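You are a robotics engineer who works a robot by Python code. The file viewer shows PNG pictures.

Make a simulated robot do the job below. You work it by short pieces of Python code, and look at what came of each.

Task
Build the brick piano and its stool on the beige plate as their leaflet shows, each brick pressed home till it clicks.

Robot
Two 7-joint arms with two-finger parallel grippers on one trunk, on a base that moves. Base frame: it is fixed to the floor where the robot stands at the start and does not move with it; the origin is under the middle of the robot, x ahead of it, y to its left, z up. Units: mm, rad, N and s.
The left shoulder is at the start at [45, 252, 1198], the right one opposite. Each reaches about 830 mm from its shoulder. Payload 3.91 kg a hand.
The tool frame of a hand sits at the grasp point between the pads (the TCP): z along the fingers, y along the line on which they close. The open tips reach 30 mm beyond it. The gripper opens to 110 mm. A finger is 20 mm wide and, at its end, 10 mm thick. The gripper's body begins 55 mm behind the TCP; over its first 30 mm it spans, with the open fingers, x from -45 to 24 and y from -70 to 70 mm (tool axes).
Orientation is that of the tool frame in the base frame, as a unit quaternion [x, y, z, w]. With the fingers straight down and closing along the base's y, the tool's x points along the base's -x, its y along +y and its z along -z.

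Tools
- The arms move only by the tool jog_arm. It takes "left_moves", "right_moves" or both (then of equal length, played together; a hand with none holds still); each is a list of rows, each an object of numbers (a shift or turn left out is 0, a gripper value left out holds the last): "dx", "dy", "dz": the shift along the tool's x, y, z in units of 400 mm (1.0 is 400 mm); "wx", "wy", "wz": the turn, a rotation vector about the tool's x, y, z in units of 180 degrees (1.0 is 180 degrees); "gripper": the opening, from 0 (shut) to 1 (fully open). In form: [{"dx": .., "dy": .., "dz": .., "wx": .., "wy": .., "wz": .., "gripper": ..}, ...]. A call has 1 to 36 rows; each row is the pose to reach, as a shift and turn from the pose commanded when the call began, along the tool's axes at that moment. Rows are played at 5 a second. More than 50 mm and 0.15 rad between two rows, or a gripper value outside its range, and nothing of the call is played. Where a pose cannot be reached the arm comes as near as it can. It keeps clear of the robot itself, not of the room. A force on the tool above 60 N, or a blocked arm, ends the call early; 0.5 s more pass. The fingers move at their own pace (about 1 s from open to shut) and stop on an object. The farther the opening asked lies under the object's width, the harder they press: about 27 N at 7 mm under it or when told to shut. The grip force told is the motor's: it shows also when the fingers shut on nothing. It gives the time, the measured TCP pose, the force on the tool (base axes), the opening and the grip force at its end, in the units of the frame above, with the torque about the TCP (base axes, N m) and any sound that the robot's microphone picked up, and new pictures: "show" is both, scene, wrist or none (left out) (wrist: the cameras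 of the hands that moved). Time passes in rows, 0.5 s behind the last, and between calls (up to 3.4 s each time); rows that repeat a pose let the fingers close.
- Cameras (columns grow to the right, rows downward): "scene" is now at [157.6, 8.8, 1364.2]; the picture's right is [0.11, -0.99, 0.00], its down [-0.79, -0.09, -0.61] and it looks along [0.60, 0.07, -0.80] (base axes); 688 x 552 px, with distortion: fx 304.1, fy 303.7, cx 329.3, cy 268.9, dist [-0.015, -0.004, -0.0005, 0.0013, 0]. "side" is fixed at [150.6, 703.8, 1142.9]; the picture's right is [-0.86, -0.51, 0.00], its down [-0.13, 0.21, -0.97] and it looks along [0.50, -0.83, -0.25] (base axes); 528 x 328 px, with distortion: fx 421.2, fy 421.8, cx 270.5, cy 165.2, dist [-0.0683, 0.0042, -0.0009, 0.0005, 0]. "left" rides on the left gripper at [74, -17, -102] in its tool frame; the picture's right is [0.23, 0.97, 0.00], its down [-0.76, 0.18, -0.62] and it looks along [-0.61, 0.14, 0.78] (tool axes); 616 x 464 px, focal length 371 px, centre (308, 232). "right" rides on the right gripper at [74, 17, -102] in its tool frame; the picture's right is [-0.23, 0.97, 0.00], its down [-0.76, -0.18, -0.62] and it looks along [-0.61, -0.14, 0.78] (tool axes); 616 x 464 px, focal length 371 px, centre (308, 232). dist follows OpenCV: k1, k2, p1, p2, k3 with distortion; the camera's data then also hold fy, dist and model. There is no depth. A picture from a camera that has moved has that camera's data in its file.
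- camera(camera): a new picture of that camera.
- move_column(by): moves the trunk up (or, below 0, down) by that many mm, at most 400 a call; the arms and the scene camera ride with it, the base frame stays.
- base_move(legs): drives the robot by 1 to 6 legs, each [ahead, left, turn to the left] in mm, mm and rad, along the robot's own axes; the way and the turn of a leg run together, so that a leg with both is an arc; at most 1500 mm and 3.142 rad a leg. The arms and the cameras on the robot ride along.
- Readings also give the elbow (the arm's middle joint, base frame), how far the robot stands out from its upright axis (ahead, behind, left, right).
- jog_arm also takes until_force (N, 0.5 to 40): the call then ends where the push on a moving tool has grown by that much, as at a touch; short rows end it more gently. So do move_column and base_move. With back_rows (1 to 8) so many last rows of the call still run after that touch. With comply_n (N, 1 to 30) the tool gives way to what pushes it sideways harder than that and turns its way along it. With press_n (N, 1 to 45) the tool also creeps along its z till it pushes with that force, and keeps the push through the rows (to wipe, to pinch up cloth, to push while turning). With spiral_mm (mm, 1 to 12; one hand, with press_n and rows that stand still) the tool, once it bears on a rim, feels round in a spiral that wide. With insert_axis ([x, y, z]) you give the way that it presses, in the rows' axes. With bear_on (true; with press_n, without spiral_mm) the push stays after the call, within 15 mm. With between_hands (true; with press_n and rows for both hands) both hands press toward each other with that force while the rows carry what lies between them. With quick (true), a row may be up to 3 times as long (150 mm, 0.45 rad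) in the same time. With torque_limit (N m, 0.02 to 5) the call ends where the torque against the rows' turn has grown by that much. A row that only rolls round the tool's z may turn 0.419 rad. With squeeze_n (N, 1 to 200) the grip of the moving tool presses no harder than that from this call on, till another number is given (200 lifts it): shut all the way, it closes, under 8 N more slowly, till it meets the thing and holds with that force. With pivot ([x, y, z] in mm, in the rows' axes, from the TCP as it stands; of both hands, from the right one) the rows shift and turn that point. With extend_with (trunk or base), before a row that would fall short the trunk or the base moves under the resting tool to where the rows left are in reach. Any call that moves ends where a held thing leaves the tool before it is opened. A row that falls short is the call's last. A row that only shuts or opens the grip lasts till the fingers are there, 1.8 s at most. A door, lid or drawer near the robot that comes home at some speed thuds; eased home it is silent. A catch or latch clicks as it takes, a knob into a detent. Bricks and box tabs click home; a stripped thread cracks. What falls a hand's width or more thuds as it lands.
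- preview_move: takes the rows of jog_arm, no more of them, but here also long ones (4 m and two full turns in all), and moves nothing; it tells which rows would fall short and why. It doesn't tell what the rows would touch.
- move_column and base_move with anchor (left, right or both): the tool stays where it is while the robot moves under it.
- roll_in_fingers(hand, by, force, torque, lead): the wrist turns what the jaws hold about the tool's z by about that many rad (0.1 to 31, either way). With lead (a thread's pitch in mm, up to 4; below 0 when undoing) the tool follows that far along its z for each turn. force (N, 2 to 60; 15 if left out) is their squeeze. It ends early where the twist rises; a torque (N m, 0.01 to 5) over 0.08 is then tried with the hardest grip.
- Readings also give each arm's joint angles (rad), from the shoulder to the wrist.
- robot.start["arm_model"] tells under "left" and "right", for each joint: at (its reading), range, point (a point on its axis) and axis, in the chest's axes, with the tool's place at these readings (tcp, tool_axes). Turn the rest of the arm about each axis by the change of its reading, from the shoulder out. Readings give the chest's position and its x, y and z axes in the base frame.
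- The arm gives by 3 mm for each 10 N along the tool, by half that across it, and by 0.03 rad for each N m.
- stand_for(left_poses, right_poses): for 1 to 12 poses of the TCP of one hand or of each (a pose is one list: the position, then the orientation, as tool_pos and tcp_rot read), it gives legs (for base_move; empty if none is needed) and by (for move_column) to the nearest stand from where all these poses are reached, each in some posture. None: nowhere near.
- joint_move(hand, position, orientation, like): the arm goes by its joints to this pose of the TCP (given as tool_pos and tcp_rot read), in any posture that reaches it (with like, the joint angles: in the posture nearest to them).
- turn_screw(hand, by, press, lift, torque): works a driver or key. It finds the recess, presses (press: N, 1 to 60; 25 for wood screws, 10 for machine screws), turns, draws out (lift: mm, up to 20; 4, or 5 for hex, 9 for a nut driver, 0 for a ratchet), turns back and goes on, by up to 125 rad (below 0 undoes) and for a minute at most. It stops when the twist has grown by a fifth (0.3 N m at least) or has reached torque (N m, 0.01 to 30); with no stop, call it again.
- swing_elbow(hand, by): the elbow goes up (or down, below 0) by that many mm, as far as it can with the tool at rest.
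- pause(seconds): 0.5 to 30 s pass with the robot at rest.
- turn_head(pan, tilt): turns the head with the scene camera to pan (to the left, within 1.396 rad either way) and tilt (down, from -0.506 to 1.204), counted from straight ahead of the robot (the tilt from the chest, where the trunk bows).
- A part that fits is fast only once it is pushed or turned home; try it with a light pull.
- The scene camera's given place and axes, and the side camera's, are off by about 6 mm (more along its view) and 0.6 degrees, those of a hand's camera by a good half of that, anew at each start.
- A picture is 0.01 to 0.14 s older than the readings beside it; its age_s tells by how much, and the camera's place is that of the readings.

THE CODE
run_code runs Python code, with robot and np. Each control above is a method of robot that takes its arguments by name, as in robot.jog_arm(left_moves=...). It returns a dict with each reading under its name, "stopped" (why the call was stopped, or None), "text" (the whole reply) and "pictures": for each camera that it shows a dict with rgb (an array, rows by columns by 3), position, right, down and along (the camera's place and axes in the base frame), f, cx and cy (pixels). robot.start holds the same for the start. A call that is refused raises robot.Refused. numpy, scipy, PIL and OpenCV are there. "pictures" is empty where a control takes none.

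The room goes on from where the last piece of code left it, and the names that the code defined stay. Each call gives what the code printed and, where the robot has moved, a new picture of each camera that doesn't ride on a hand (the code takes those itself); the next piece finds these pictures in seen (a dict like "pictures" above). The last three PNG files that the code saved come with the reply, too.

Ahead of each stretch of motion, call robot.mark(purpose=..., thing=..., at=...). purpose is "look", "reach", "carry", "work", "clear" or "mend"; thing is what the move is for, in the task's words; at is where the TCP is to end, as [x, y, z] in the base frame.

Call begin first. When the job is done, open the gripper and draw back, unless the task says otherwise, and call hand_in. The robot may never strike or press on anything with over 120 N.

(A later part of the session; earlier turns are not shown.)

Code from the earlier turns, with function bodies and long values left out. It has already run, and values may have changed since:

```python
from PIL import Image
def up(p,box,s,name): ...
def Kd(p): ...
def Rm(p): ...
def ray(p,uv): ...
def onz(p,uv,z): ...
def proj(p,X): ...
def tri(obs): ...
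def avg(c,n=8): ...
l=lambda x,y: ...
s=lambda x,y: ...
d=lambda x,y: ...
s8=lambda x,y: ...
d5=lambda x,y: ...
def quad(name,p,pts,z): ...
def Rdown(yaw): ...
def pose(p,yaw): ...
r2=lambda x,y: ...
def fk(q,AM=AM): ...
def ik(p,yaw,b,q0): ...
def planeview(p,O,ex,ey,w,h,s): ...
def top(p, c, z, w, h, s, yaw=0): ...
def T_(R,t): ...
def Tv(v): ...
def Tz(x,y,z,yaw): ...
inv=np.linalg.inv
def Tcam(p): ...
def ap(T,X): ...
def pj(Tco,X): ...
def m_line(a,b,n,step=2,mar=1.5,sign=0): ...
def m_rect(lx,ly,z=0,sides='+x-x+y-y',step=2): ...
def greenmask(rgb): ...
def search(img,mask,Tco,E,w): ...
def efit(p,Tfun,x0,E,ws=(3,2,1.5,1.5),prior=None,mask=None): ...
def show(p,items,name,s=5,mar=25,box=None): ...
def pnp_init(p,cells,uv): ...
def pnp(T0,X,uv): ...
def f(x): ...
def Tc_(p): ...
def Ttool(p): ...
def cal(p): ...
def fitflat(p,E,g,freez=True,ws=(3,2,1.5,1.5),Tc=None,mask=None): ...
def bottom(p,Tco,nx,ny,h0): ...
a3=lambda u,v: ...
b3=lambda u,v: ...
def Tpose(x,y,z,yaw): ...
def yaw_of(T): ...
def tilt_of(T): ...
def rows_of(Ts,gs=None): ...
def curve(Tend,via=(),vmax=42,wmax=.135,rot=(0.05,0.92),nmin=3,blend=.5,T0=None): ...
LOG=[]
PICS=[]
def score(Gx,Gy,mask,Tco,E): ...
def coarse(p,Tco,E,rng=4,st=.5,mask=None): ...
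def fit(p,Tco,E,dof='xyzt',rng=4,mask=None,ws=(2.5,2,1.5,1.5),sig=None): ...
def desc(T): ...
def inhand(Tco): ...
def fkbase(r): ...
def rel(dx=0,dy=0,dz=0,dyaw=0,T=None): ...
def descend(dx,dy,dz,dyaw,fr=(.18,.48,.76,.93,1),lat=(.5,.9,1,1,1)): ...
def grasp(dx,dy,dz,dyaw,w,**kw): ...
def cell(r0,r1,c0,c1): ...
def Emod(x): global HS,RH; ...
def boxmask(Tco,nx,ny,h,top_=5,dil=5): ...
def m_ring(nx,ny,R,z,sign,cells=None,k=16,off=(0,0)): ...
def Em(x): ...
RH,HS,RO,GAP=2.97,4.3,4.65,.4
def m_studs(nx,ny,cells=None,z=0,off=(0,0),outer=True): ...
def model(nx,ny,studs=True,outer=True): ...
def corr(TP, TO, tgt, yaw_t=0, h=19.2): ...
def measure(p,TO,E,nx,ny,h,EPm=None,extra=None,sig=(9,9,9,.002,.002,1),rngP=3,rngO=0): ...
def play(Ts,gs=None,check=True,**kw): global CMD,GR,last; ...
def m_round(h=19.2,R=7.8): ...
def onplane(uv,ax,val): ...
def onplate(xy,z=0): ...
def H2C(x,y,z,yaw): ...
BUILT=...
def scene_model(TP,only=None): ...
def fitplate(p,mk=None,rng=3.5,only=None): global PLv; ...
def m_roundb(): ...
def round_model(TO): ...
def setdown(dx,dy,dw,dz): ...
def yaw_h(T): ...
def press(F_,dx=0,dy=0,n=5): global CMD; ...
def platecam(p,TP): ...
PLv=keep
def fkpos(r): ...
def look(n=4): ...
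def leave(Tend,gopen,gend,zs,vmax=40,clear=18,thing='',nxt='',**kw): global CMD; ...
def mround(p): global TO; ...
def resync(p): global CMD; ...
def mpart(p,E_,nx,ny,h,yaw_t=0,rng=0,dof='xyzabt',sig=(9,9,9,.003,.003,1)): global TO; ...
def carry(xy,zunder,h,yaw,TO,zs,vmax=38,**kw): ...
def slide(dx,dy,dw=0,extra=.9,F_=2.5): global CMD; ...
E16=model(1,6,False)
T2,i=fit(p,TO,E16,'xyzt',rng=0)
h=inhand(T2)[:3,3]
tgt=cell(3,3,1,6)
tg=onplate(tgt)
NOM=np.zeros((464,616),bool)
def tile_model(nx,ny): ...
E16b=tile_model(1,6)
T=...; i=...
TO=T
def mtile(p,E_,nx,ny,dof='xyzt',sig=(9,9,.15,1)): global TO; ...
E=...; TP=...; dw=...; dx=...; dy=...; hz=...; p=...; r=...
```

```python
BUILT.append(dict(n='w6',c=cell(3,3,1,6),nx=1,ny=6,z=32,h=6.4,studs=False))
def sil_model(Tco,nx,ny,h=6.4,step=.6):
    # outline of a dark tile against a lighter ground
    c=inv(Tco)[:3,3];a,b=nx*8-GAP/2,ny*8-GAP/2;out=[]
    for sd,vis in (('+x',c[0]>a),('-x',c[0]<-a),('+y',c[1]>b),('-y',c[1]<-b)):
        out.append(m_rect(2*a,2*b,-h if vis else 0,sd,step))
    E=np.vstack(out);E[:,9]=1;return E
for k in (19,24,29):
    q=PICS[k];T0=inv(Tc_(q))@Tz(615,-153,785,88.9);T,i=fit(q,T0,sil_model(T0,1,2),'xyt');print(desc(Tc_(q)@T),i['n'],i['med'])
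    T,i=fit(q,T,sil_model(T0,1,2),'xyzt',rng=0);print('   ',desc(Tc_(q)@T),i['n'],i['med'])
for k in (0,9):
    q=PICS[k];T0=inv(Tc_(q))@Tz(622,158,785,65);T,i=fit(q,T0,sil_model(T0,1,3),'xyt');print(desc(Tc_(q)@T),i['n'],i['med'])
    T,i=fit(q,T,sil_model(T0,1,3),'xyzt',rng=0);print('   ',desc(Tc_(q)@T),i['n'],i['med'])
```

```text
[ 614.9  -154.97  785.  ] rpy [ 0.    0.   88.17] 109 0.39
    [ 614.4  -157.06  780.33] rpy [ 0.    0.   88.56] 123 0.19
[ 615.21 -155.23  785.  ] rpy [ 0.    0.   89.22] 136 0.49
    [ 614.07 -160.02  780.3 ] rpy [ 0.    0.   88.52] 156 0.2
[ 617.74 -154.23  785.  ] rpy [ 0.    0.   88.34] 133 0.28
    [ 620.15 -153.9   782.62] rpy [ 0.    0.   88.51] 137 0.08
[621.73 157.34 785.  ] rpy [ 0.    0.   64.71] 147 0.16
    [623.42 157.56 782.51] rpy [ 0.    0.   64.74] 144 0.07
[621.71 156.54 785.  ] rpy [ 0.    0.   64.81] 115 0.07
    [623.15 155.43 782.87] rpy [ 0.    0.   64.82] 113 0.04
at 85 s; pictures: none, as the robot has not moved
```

```python
robot.mark(purpose="reach",thing="black 1x2 tile",at=[615,-158,815])
r=leave(Tpose(615,-156.5,832,-91.5),106,45,872,wmax=.14,clear=14)
p=look();resync(p)
T0=inv(Tc_(p))@Tz(615,-154.5,785.1,88.5);E12=sil_model(T0,1,2)
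TO,i=fit(p,T0,E12,'xyt');print(desc(Tc_(p)@TO),i['n'],i['med'],'hand',desc(inhand(TO)))
T2,i=fit(p,TO,E12,'xyzt',rng=0);print(desc(Tc_(p)@T2),i['n'],i['med'],'hand',desc(inhand(T2)))
show(p,[(TO,E12)],'a.png',s=10,mar=25)
show(p,[(TO,E12)],'b.png',box=[0,0,616,380])
```

```text
[[672.0, 49.0, 856.0, 9.0, 106.0], [665.0, 26.0, 869.0, 7.0, 97.0], [660.0, 7.0, 872.0, -1.0, 89.0], [656.0, -9.0, 872.0, -8.0, 80.0], [652.0, -22.0, 872.0, -16.0, 71.0], [648.0, -35.0, 872.0, -23.0, 62.0], [645.0, -47.0, 872.0, -30.0, 54.0], [642.0, -58.0, 872.0, -38.0, 45.0], [639.0, -70.0, 872.0, -45.0, 45.0], [636.0, -82.0, 872.0, -53.0, 45.0], [632.0, -94.0, 872.0, -60.0, 45.0], [629.0, -106.0, 872.0, -68.0, 45.0], [625.0, -120.0, 871.0, -75.0, 45.0], [621.0, -135.0, 867.0, -83.0, 45.0], [617.0, -150.0, 859.0, -89.0, 45.0], [615.0, -156.0, 843.0, -91.0, 45.0], [615.0, -156.0, 832.0, -91.0, 45.0]]
time_s: 89.6 | left_tool_pos: [616.5, -156.9, 832.1] | left_contact_force: [-0.7, -0.3, -0.5] | left_torque: [0.0, -0.01, -0.03] | left_width: 45.2 | left_grasp_force: 0.0 | left_joint angles: [1.6, 0.298, -1.611, 1.243, 1.328, -1.353, 0.075]
pic 41 tool [ 615.28 -158.3   833.09] yaw -91.55 tilt [-0.23  0.02] | cmd [ 615.  -156.5  832. ] -91.50 [-0.  0.]
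[ 615.28 -155.05  785.1 ] rpy [ 0.   0.  88.8] 141 0.54 hand [ -3.24   0.11 -47.99] rpy [  -0.23    0.01 -179.65]
[ 615.84 -156.62  781.63] rpy [ 0.    0.   88.47] 142 0.19 hand [ -1.68   0.73 -51.46] rpy [  -0.23    0.01 -179.98]
at 90 s; pictures: scene, side, a.png, b.png
```

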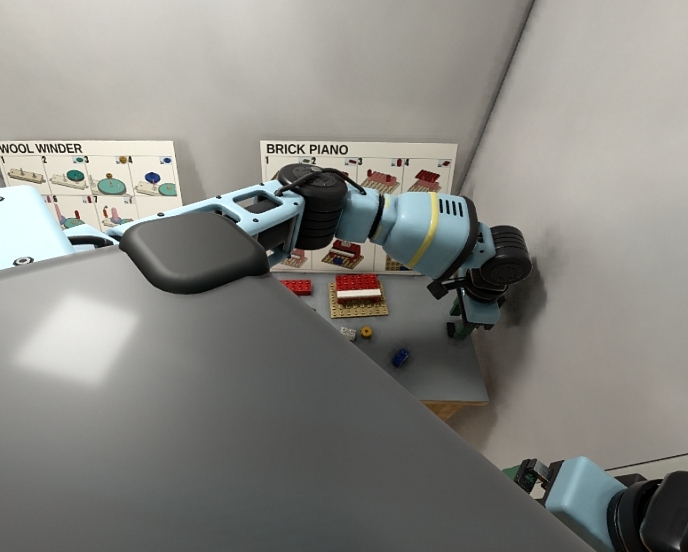

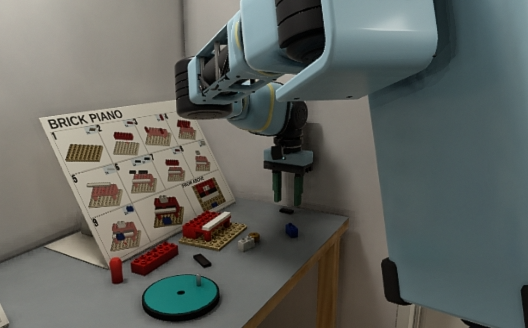

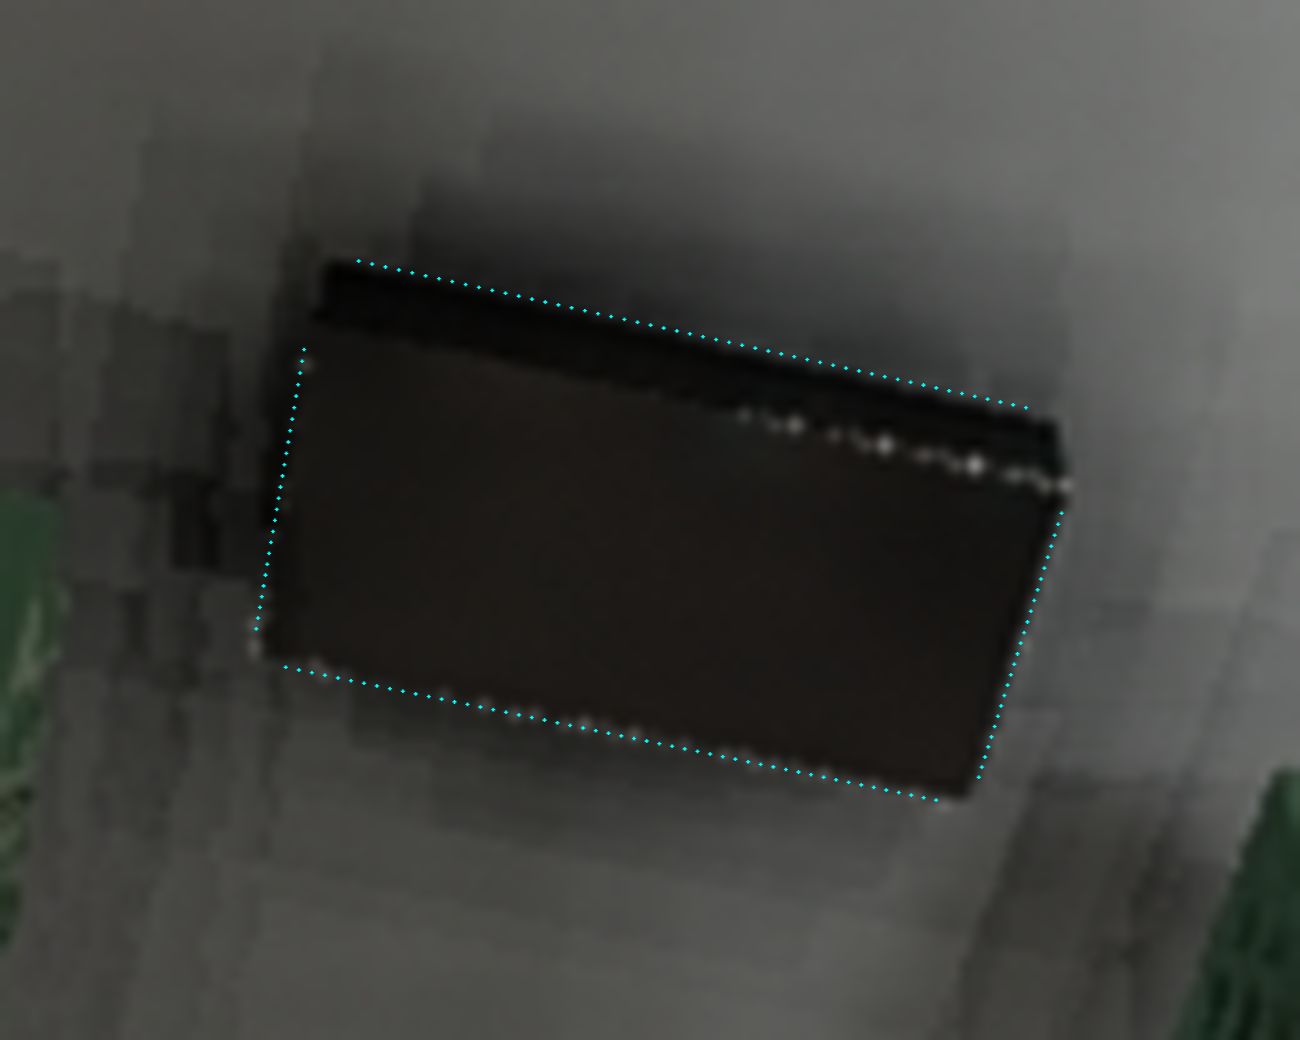

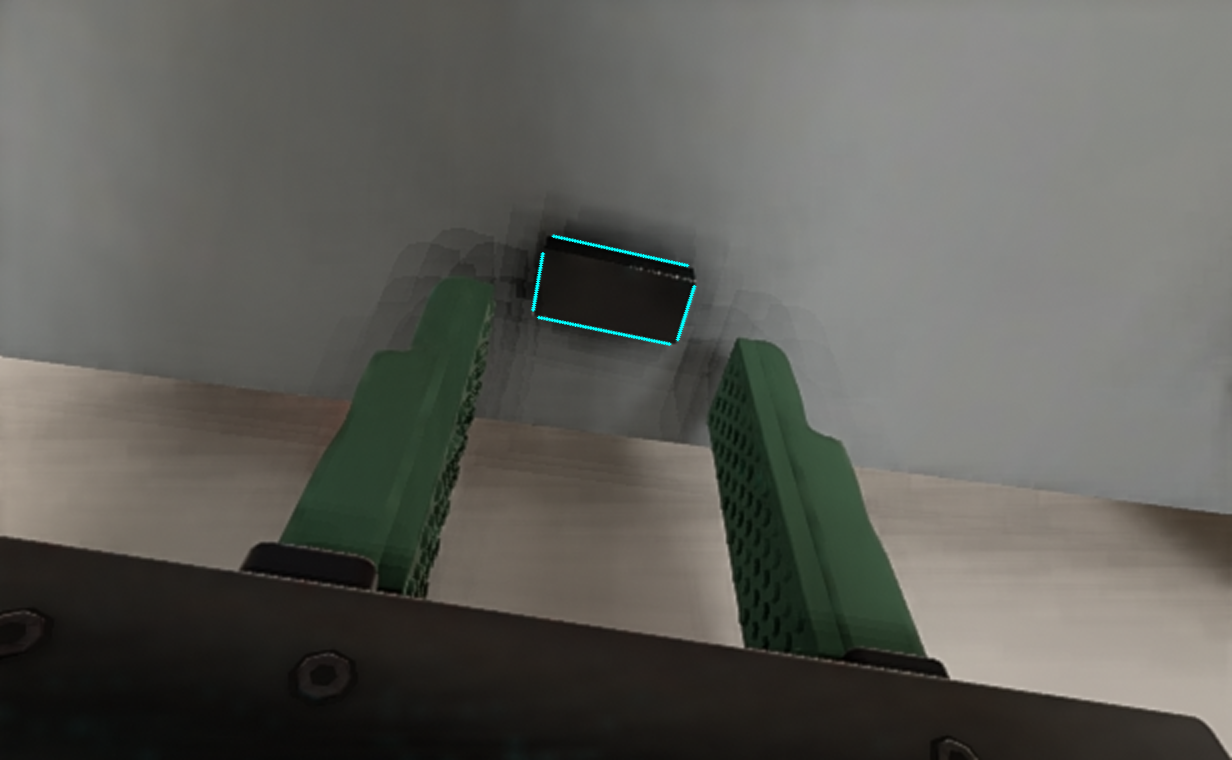

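```python
r=play(descend(0.5,0.1,-18.0,0))
p=look()
T0=inv(Tc_(p))@Tz(615.3,-155,785.1,88.6);E12=sil_model(T0,1,2)
TO,i=fit(p,T0,E12,'xyt');print(desc(Tc_(p)@TO),i['n'],i['med'],'hand',desc(inhand(TO)))
T2,i=fit(p,TO,E12,'xyzt',rng=0);print(desc(Tc_(p)@T2),i['n'],i['med'],'hand',desc(inhand(T2)))
def bright(p,g=.6): return dict(rgb=np.clip((p['rgb']/255.)**g*255,0,255).astype('u1'))
show(bright(p),[(TO,m_rect(15.6,31.6,step=2)),(TO,m_rect(15.6,31.6,-6.4,step=2))],'a.png',s=8,mar=35)
```

```text
time_s: 91.0 | left_tool_pos: [615.0, -157.1, 812.9] | left_contact_force: [-0.1, -0.1, 0.6] | left_torque: [-0.03, -0.01, -0.01] | left_width: 45.2 | left_grasp_force: 0.0 | left_joint angles: [1.573, 0.283, -1.616, 1.206, 1.311, -1.326, 0.061]
pic 42 tool [ 615.03 -158.76  815.53] yaw -91.45 tilt [-0.26  0.04] | cmd [ 615.07 -157.5   814.09] -91.50 [-0.  0.]
[ 615.54 -155.71  785.1 ] rpy [ 0.    0.   88.73] 140 0.45 hand [ -3.04   0.57 -30.43] rpy [  -0.26    0.03 -179.83]
[ 616.04 -157.03  782.5 ] rpy [ 0.    0.   88.53] 137 0.21 hand [ -1.73   1.11 -33.03] rpy [ -0.26   0.03 179.97]
at 91 s; pictures: scene, side, a.png
```

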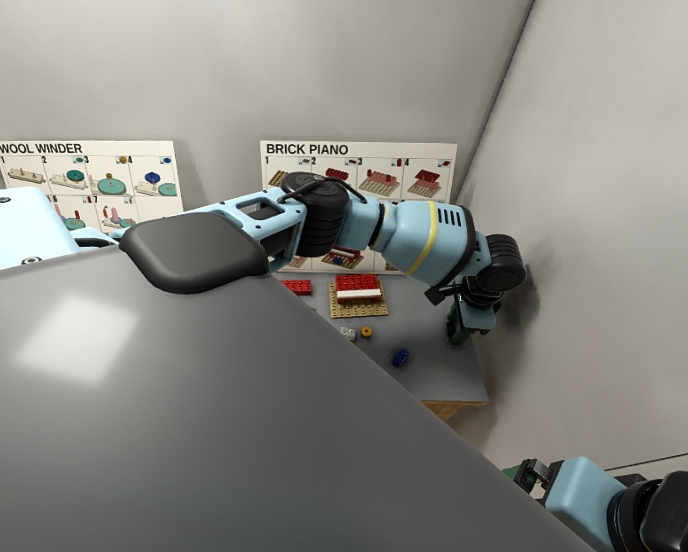

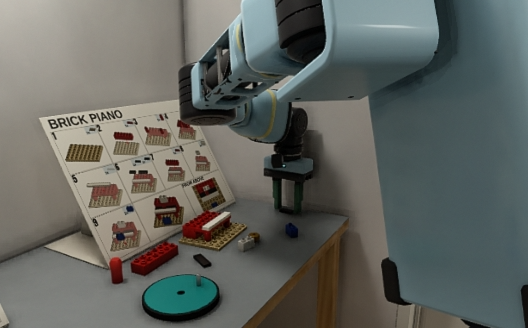

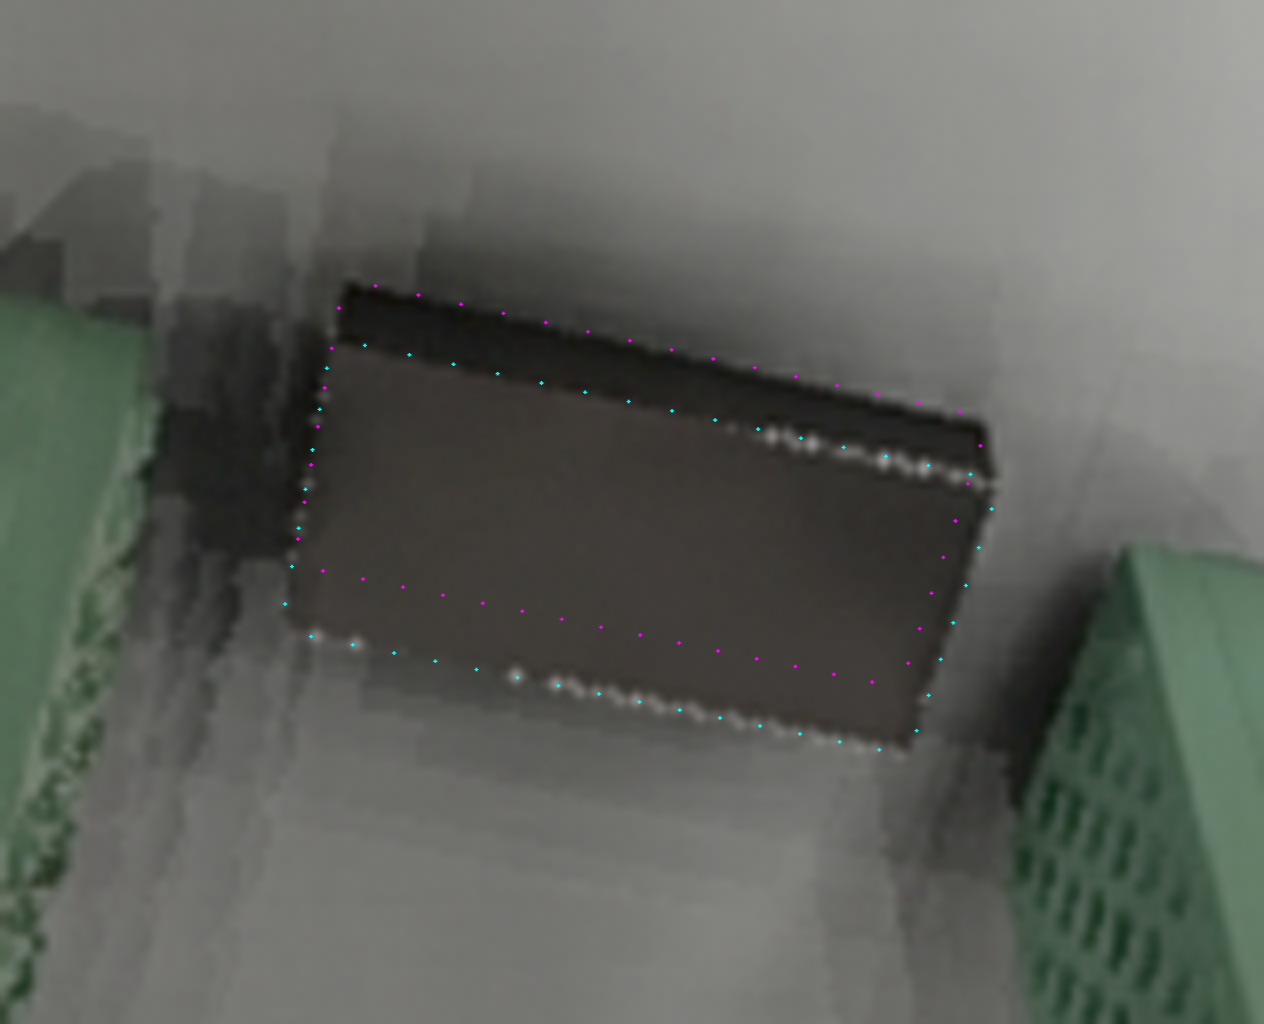

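```python
Tg=rel(.7,.4,-.6)
r=play([Tg,Tg,Tg],[None,None,22])
p=look()
T0=inv(Tc_(p))@Tz(615.3,-155.5,785.1,88.6);E12=sil_model(T0,1,2)
TO,i=fit(p,T0,E12,'xyt',mask=NOM,rng=1.5);print(desc(Tc_(p)@TO),i['n'],i['med'],'hand',desc(inhand(TO)))
show(bright(p),[(TO,m_rect(15.6,31.6,step=2)),(TO,m_rect(15.6,31.6,-6.4,step=2))],'a.png',s=8,mar=35)
```

```text
time_s: 92.0 | left_tool_pos: [614.9, -157.5, 812.7] | left_contact_force: [-0.6, -0.5, -0.5] | left_mean force: [0.04, -0.06, -0.11] | left_torque: [-0.01, -0.02, 0.04] | left_width: 30.6 | left_grasp_force: 24.0 | left_joint angles: [1.573, 0.281, -1.616, 1.201, 1.311, -1.326, 0.058]
pic 43 tool [ 615.57 -159.47  815.35] yaw -91.49 tilt [-0.26  0.04] | cmd [ 615.46 -158.21  813.49] -91.50 [-0.  0.]
[ 615.68 -155.44  785.1 ] rpy [ 0.    0.   88.86] 136 0.61 hand [ -4.01   0.14 -30.25] rpy [  -0.26    0.04 -179.65]
at 92 s; pictures: scene, side, a.png
```

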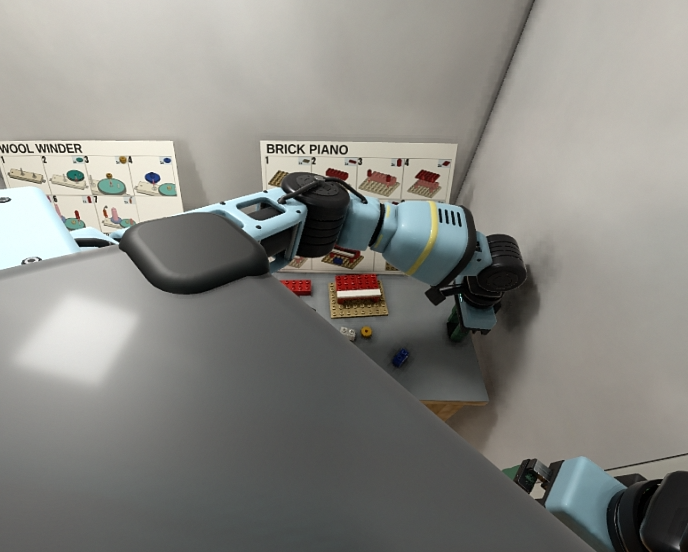

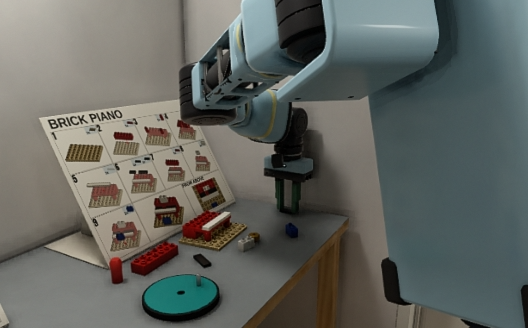

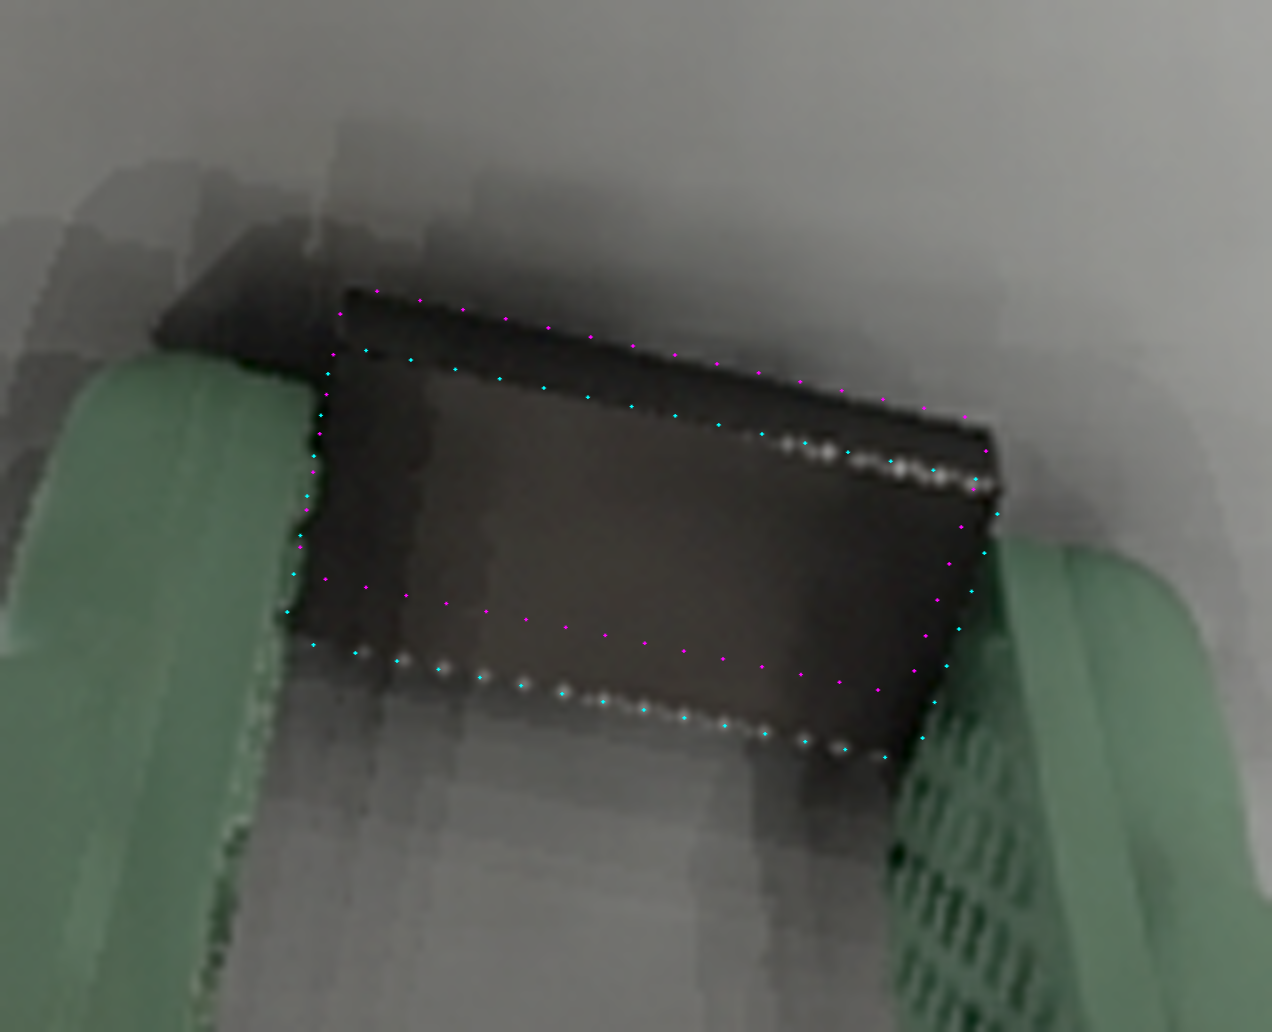

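```python
tgt=cell(2,2,1,2);tg=onplate(tgt)
robot.mark(purpose="carry",thing="black 1x2 tile",at=[tg[0]+4,tg[1],847])
r=play([rel(0,0,3),rel(0,0,9)])
p=look();h0=inhand(TO)[:3,3]
TO=H2C(*h0,0.2);E12=sil_model(TO,1,2)
TO,i=fit(p,TO,E12,'xyt',mask=NOM,rng=1.5);print(desc(inhand(TO)),i['n'],i['med'])
assert np.abs(inhand(TO)[:3,3]-h0).max()<.6 and r['left_width']>29.5
r=carry(tgt+[3.2,-1],25.6+9.5,6.4,PLv[3]-yaw_h(TO),TO,880,vmax=34)
p=look()
TP,E=fitplate(p,greenmask(p['rgb'])|boxmask(TO,1,2,6.4,top_=.5))
T2,i=fit(p,TO,E12,'xyt',mask=NOM,rng=0,ws=(1.5,1.5));print(desc(inhand(T2)),i['n'],i['med'])
dx,dy,dw,hz=corr(TP,TO,tgt,0,6.4)
show(bright(p,.7),[(TO,E12),(TP,E)],'a.png',box=[180,30,520,290])
```

```text
time_s: 92.8 | left_tool_pos: [616.2, -157.8, 822.6] | left_contact_force: [-0.4, 0.4, 0.4] | left_torque: [0.05, -0.02, 0.01] | left_width: 30.6 | left_grasp_force: 24.3 | left_joint angles: [1.583, 0.288, -1.607, 1.218, 1.316, -1.342, 0.065]
pic 44 tool [ 615.9  -159.51  824.04] yaw -91.39 tilt [-0.2   0.09] | cmd [ 615.46 -158.21  822.49] -91.50 [-0.  0.]
[ -4.07   0.15 -30.25] rpy [-0.    0.    0.06] 146 0.61
time_s: 96.6 | left_tool_pos: [690.3, 84.6, 853.9] | left_contact_force: [-1.0, 0.1, -0.2] | left_torque: [-0.01, -0.01, -0.02] | left_width: 30.6 | left_grasp_force: 24.1 | left_joint angles: [1.491, 1.035, -1.497, 1.833, 1.286, -1.344, 1.658]
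pic 45 tool [689.64  83.36 854.36] yaw 8.09 tilt [-0.08 -0.17] | cmd [689.64  84.63 855.05] 8.21 [0. 0.]
plate [680.18  49.92 784.47] rpy [0.07 0.01 8.26] 1140 0.21
[ -4.45   0.22 -30.25] rpy [-0.    0.   -0.02] 103 0.28
underside [10.02 31.84 33.21] err [ 2.02 -0.16] dyaw 0.10
at 97 s; pictures: scene, side, a.png
```

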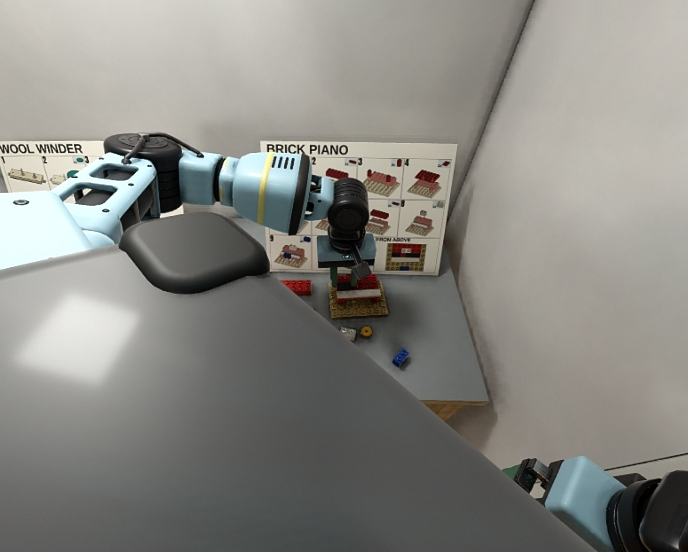

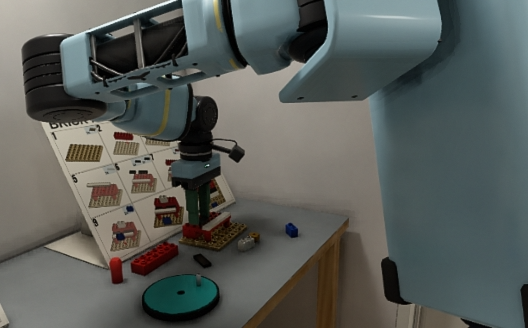

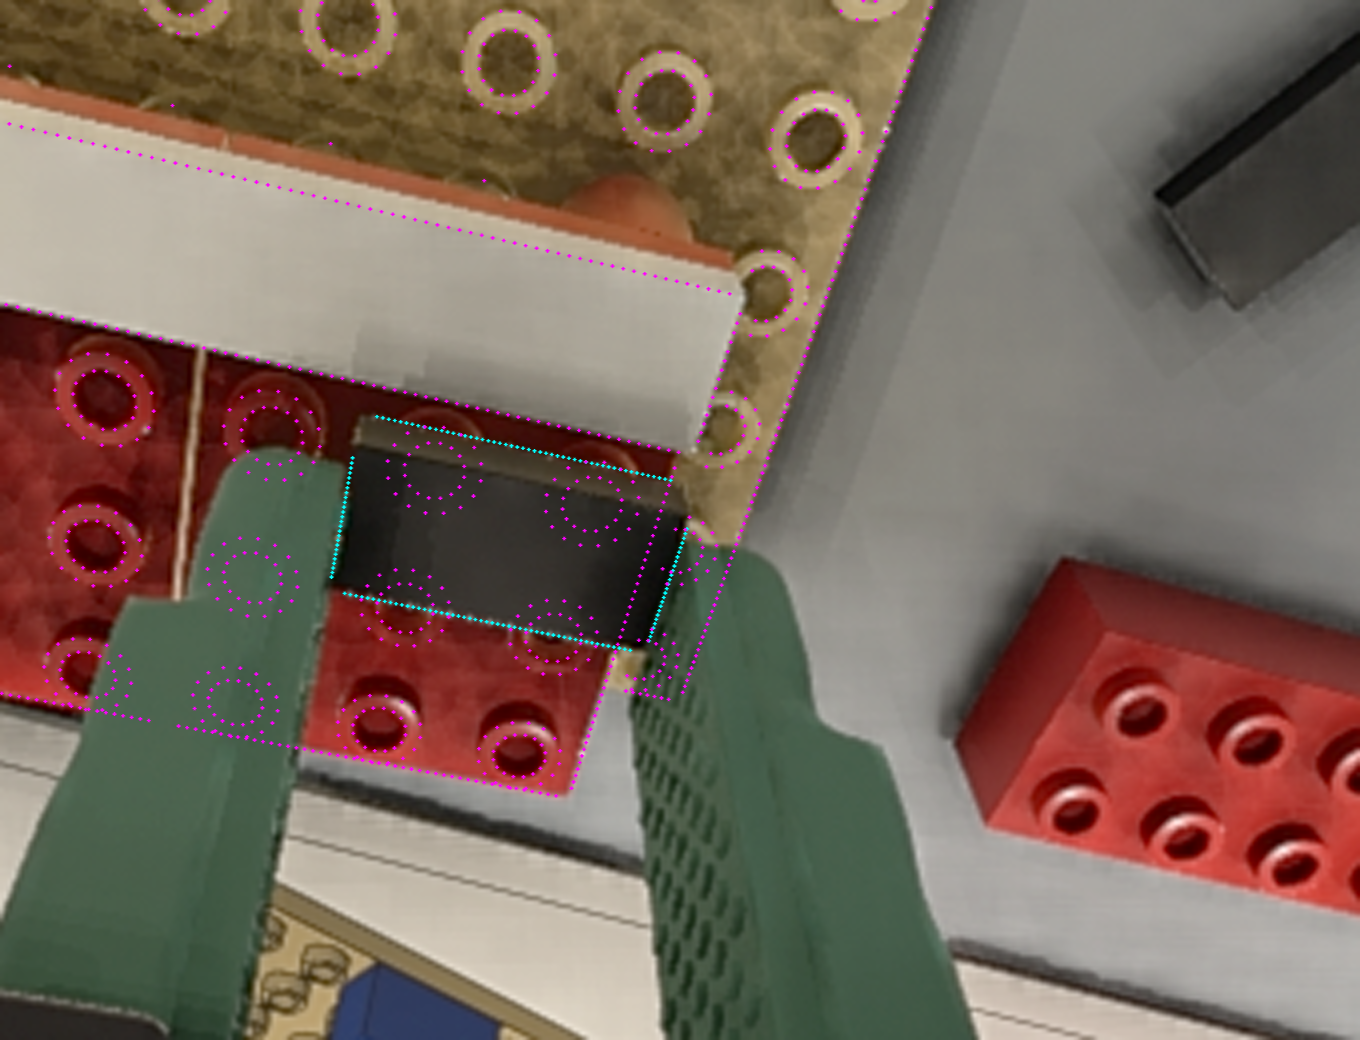

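```python
robot.mark(purpose="work",thing="black 1x2 tile",at=[688,84,847])
r=play([rel(-.5,.1,-1.5),rel(-.9,.1,-3),rel(-1.8,.1,-4.1),rel(-2.0,.1,-5.3)])
p=look()
def mblack(p,ny):
    TP,E=fitplate(p,greenmask(p['rgb'])|boxmask(TO,1,ny,6.4,top_=.5))
    return TP,E,corr(TP,TO,tgt,0,6.4)
TO=H2C(-4.15,.17,-30.25,0)
TP,E,(dx,dy,dw,hz)=mblack(p,2)
show(bright(p,.7),[(TO,E12),(TP,E)],'a.png',box=[210,70,400,230],s=7)
```

```text
time_s: 97.6 | left_tool_pos: [687.6, 83.9, 848.3] | left_contact_force: [0.5, -0.3, -0.1] | left_torque: [0.01, 0.03, 0.02] | left_width: 30.6 | left_grasp_force: 23.9 | left_joint angles: [1.482, 1.031, -1.501, 1.834, 1.278, -1.337, 1.667]
pic 46 tool [686.69  83.11 849.71] yaw 8.07 tilt [-0.09 -0.14] | cmd [687.65  84.44 849.75] 8.21 [0. 0.]
plate [679.13  49.8  784.19] rpy [0.1  0.08 8.35] 1163 0.18
underside [ 8.06 32.02 28.84] err [0.06 0.02] dyaw 0.27
at 98 s; pictures: scene, side, a.png
```

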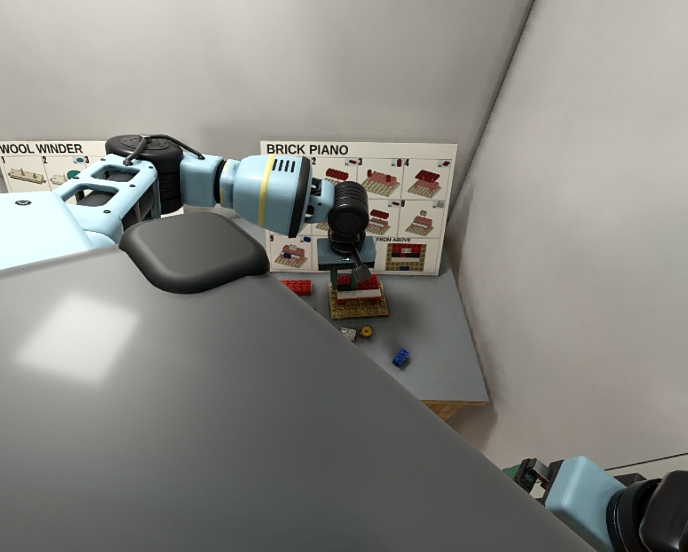

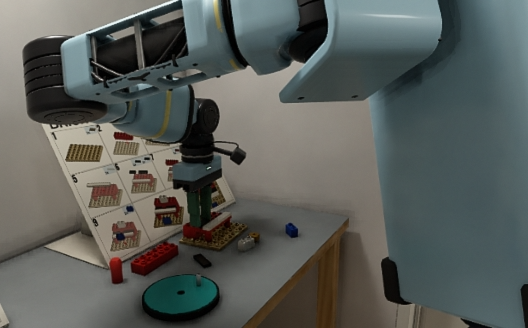

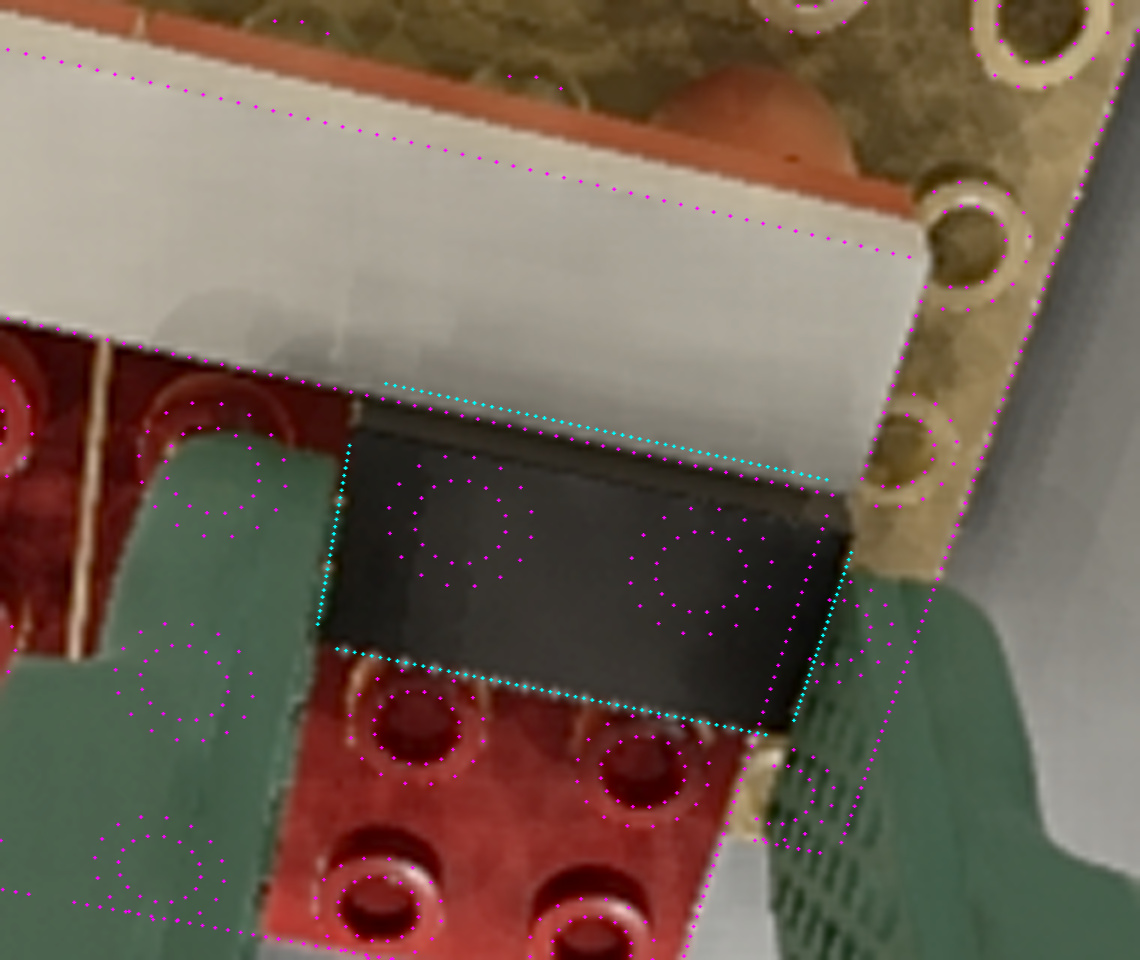

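```python
r=press(18,0,0,4)
p=look();TP,E,(dx,dy,dw,hz)=mblack(p,2)
show(bright(p,.7),[(TO,m_rect(15.6,31.6,step=2)),(TP,E)],'a.png',box=[210,70,400,230],s=7)
```

```text
time_s: 98.6 | left_tool_pos: [688.3, 85.2, 846.4] | left_contact_force: [-1.7, 4.8, 18.9] | left_mean force: [-0.83, 2.48, 12.15] | left_torque: [-0.22, 0.02, -0.01] | left_width: 31.0 | left_grasp_force: 23.6 | left_joint angles: [1.47, 1.03, -1.499, 1.829, 1.264, -1.325, 1.667] | heard: click
pic 47 tool [686.75  83.39 847.62] yaw 8.06 tilt [ 0.3  -0.51] | cmd [687.65  84.44 838.1 ] 8.21 [0. 0.]
plate [679.31  49.88 785.63] rpy [0.06 0.13 8.3 ] 1152 0.18
underside [ 8.14 31.95 25.31] err [ 0.14 -0.05] dyaw 0.24
at 99 s; pictures: scene, side, a.png
```

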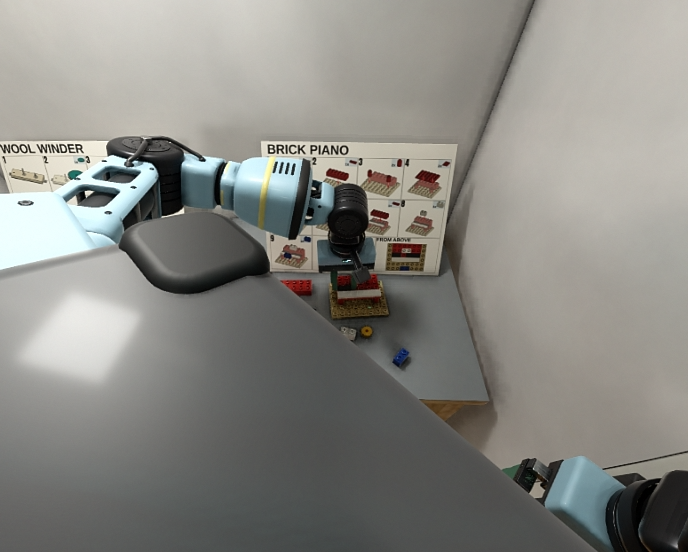

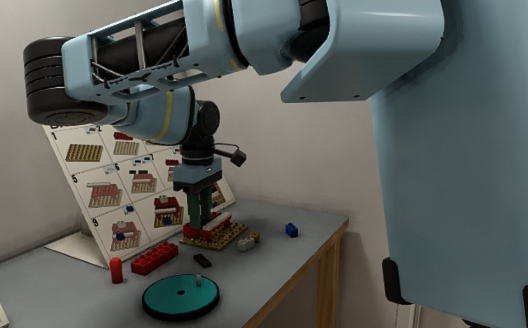

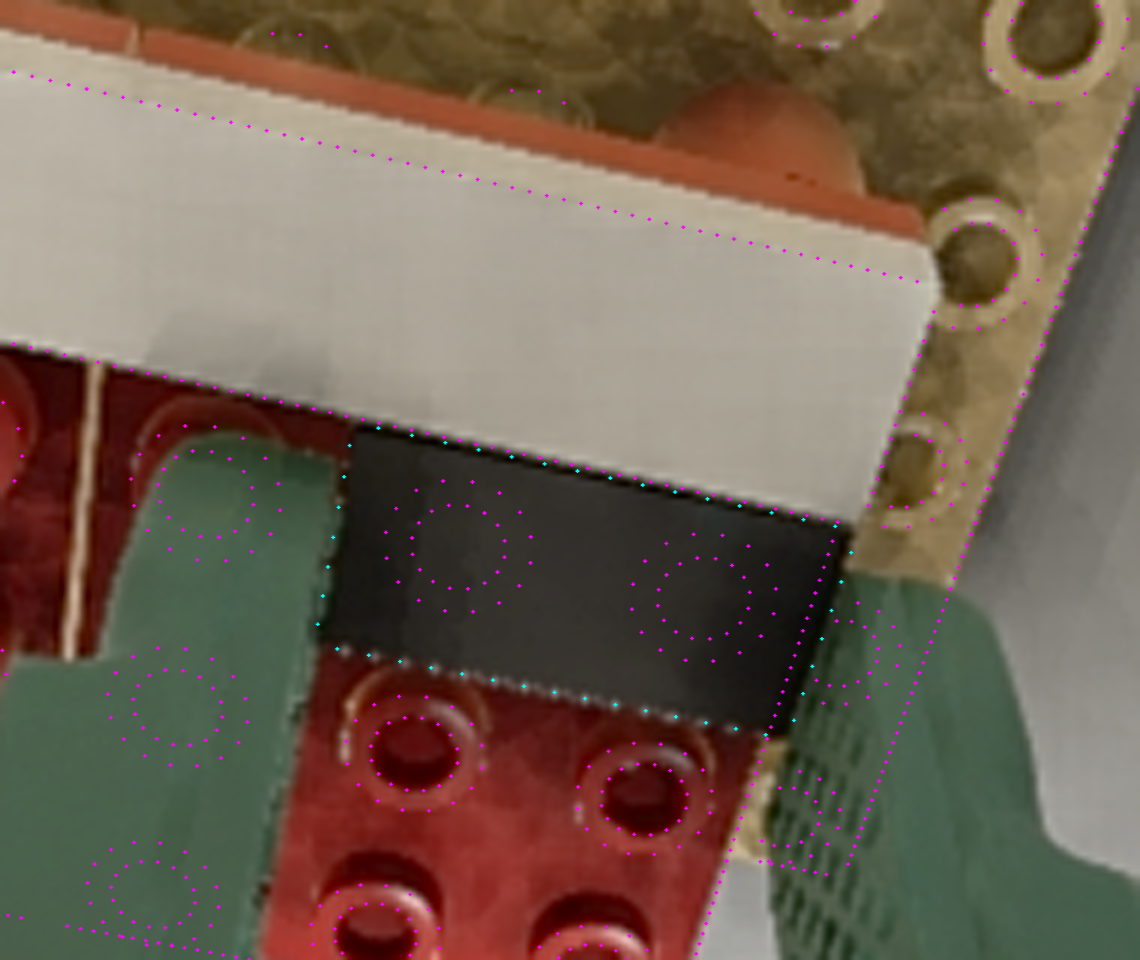

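```python
BUILT.append(dict(n='t2',c=cell(2,2,1,2),nx=1,ny=2,z=32,h=6.4,studs=False))
robot.mark(purpose="reach",thing="black 1x3 tile",at=[623,161,815])
r=leave(Tpose(623.4,161,832,64.8),38,61,868,wmax=.14,clear=10)
p=look();resync(p)
TB,i=fit(p,inv(Tc_(p))@Tz(695.5,208,797.4,5.3),model(2,6),'xyzt');print('B',desc(Tc_(p)@TB),i['n'],i['med'])
T0=inv(Tc_(p))@Tz(621.7,157,784.7,64.8);E13=sil_model(T0,1,3)
TO,i=fit(p,T0,E13,'xyt');print(desc(Tc_(p)@TO),i['n'],i['med'],'hand',desc(inhand(TO)))
T2,i=fit(p,TO,E13,'xyzt',rng=0);print(desc(Tc_(p)@T2),i['n'],i['med'],'hand',desc(inhand(T2)))
show(p,[(TO,E13),(TB,model(2,6))],'b.png',box=[0,0,616,380])
```

```text
[[686.0, 87.0, 858.0, 8.0, 38.0], [675.0, 99.0, 866.0, 13.0, 50.0], [667.0, 110.0, 867.0, 20.0, 61.0], [659.0, 118.0, 868.0, 27.0, 61.0], [652.0, 127.0, 868.0, 34.0, 61.0], [646.0, 135.0, 867.0, 41.0, 61.0], [639.0, 143.0, 865.0, 48.0, 61.0], [632.0, 151.0, 861.0, 55.0, 61.0], [626.0, 158.0, 853.0, 61.0, 61.0], [623.0, 161.0, 842.0, 65.0, 61.0], [623.0, 161.0, 832.0, 65.0, 61.0]]
time_s: 101.8 | left_tool_pos: [625.3, 162.0, 832.3] | left_contact_force: [0.1, -0.6, 0.8] | left_torque: [0.02, 0.01, 0.06] | left_width: 61.2 | left_grasp_force: 0.2 | left_joint angles: [1.333, 1.255, -1.501, 2.143, 1.143, -1.269, 2.775] | heard: pop
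pic 48 tool [622.85 160.8  833.91] yaw 64.79 tilt [0.   0.08] | cmd [623.4 161.  832. ] 64.80 [-0.  0.]
B [693.34 209.69 796.95] rpy [0.   0.   5.25] 114 0.11
[622.18 160.72 784.7 ] rpy [ 0.    0.   65.17] 199 0.31 hand [ -0.43   0.55 -49.21] rpy [-0.03  0.08  0.38]
[622.09 160.32 785.56] rpy [ 0.    0.   65.31] 197 0.27 hand [ -0.83   0.45 -48.35] rpy [-0.03  0.08  0.51]
at 102 s; pictures: scene, side, b.png
```

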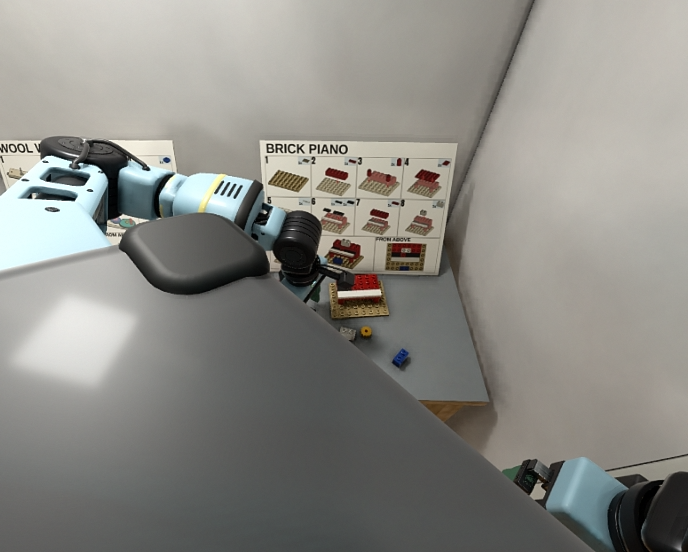

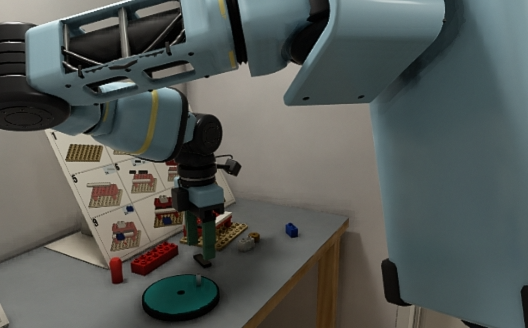

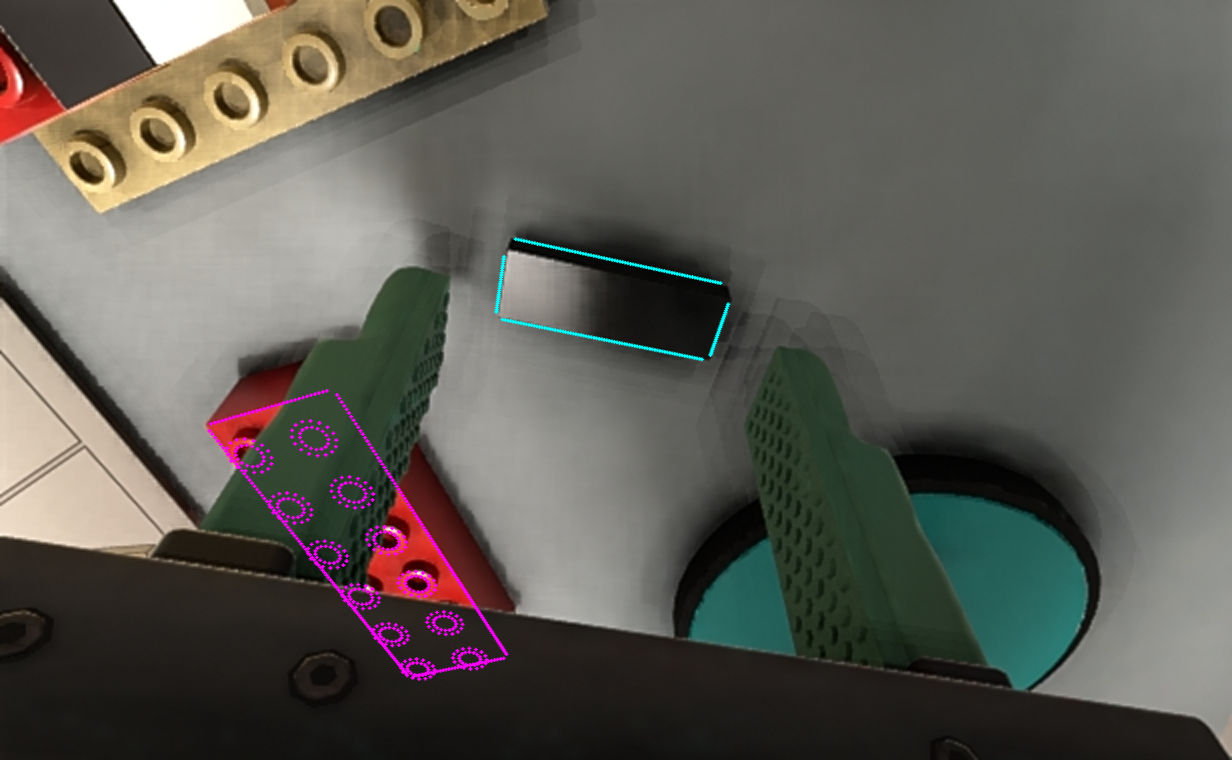

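```python
p=look(8)
keep=PLv.copy()
TP,E=fitplate(p,only=['plate']);PLv=keep
show(bright(p,.8),[(TP,scene_model(TP,['plate'])),(TP,scene_model(TP,['w6','p1'])),(TP,scene_model(TP,['t2']))],'a.png',box=[0,0,200,120],s=7)
up(bright(p,.8),(0,0,170,110),8,'b.png')
sc=avg('scene');sd=avg('side')
a=Image.fromarray(sc['rgb']).crop((320,262,400,326)).resize((720,576),Image.LANCZOS);b=Image.fromarray(sd['rgb']).crop((175,195,255,259)).resize((720,576),Image.LANCZOS)
Image.fromarray(np.hstack([a,b])).save('c.png');print(LOG[-1][-300:])
```

```text
pic 49 tool [622.85 160.8  833.91] yaw 64.79 tilt [0.   0.08] | cmd [622.98 161.3  832.91] 64.80 [-0.  0.]
plate [677.68  50.   784.76] rpy [ 0.01 -0.    8.28] 266 0.15

trunk travel left (down, up): [-455.0, 59.0]
robot x, y, heading: [138.7, 121.2, -0.701]
stands out: [407.0, 280.0, 628.0, 315.0]
chest position: [159.8, 106.1, 1204.9]
chest axes: [[0.7215, -0.6027, -0.341], [0.6411, 0.7674, 0.0], [0.2617, -0.2186, 0.9401]]
head pan, tilt: [0.778, 0.88]
heard: pop
at 102 s; pictures: a.png, b.png, c.png
```

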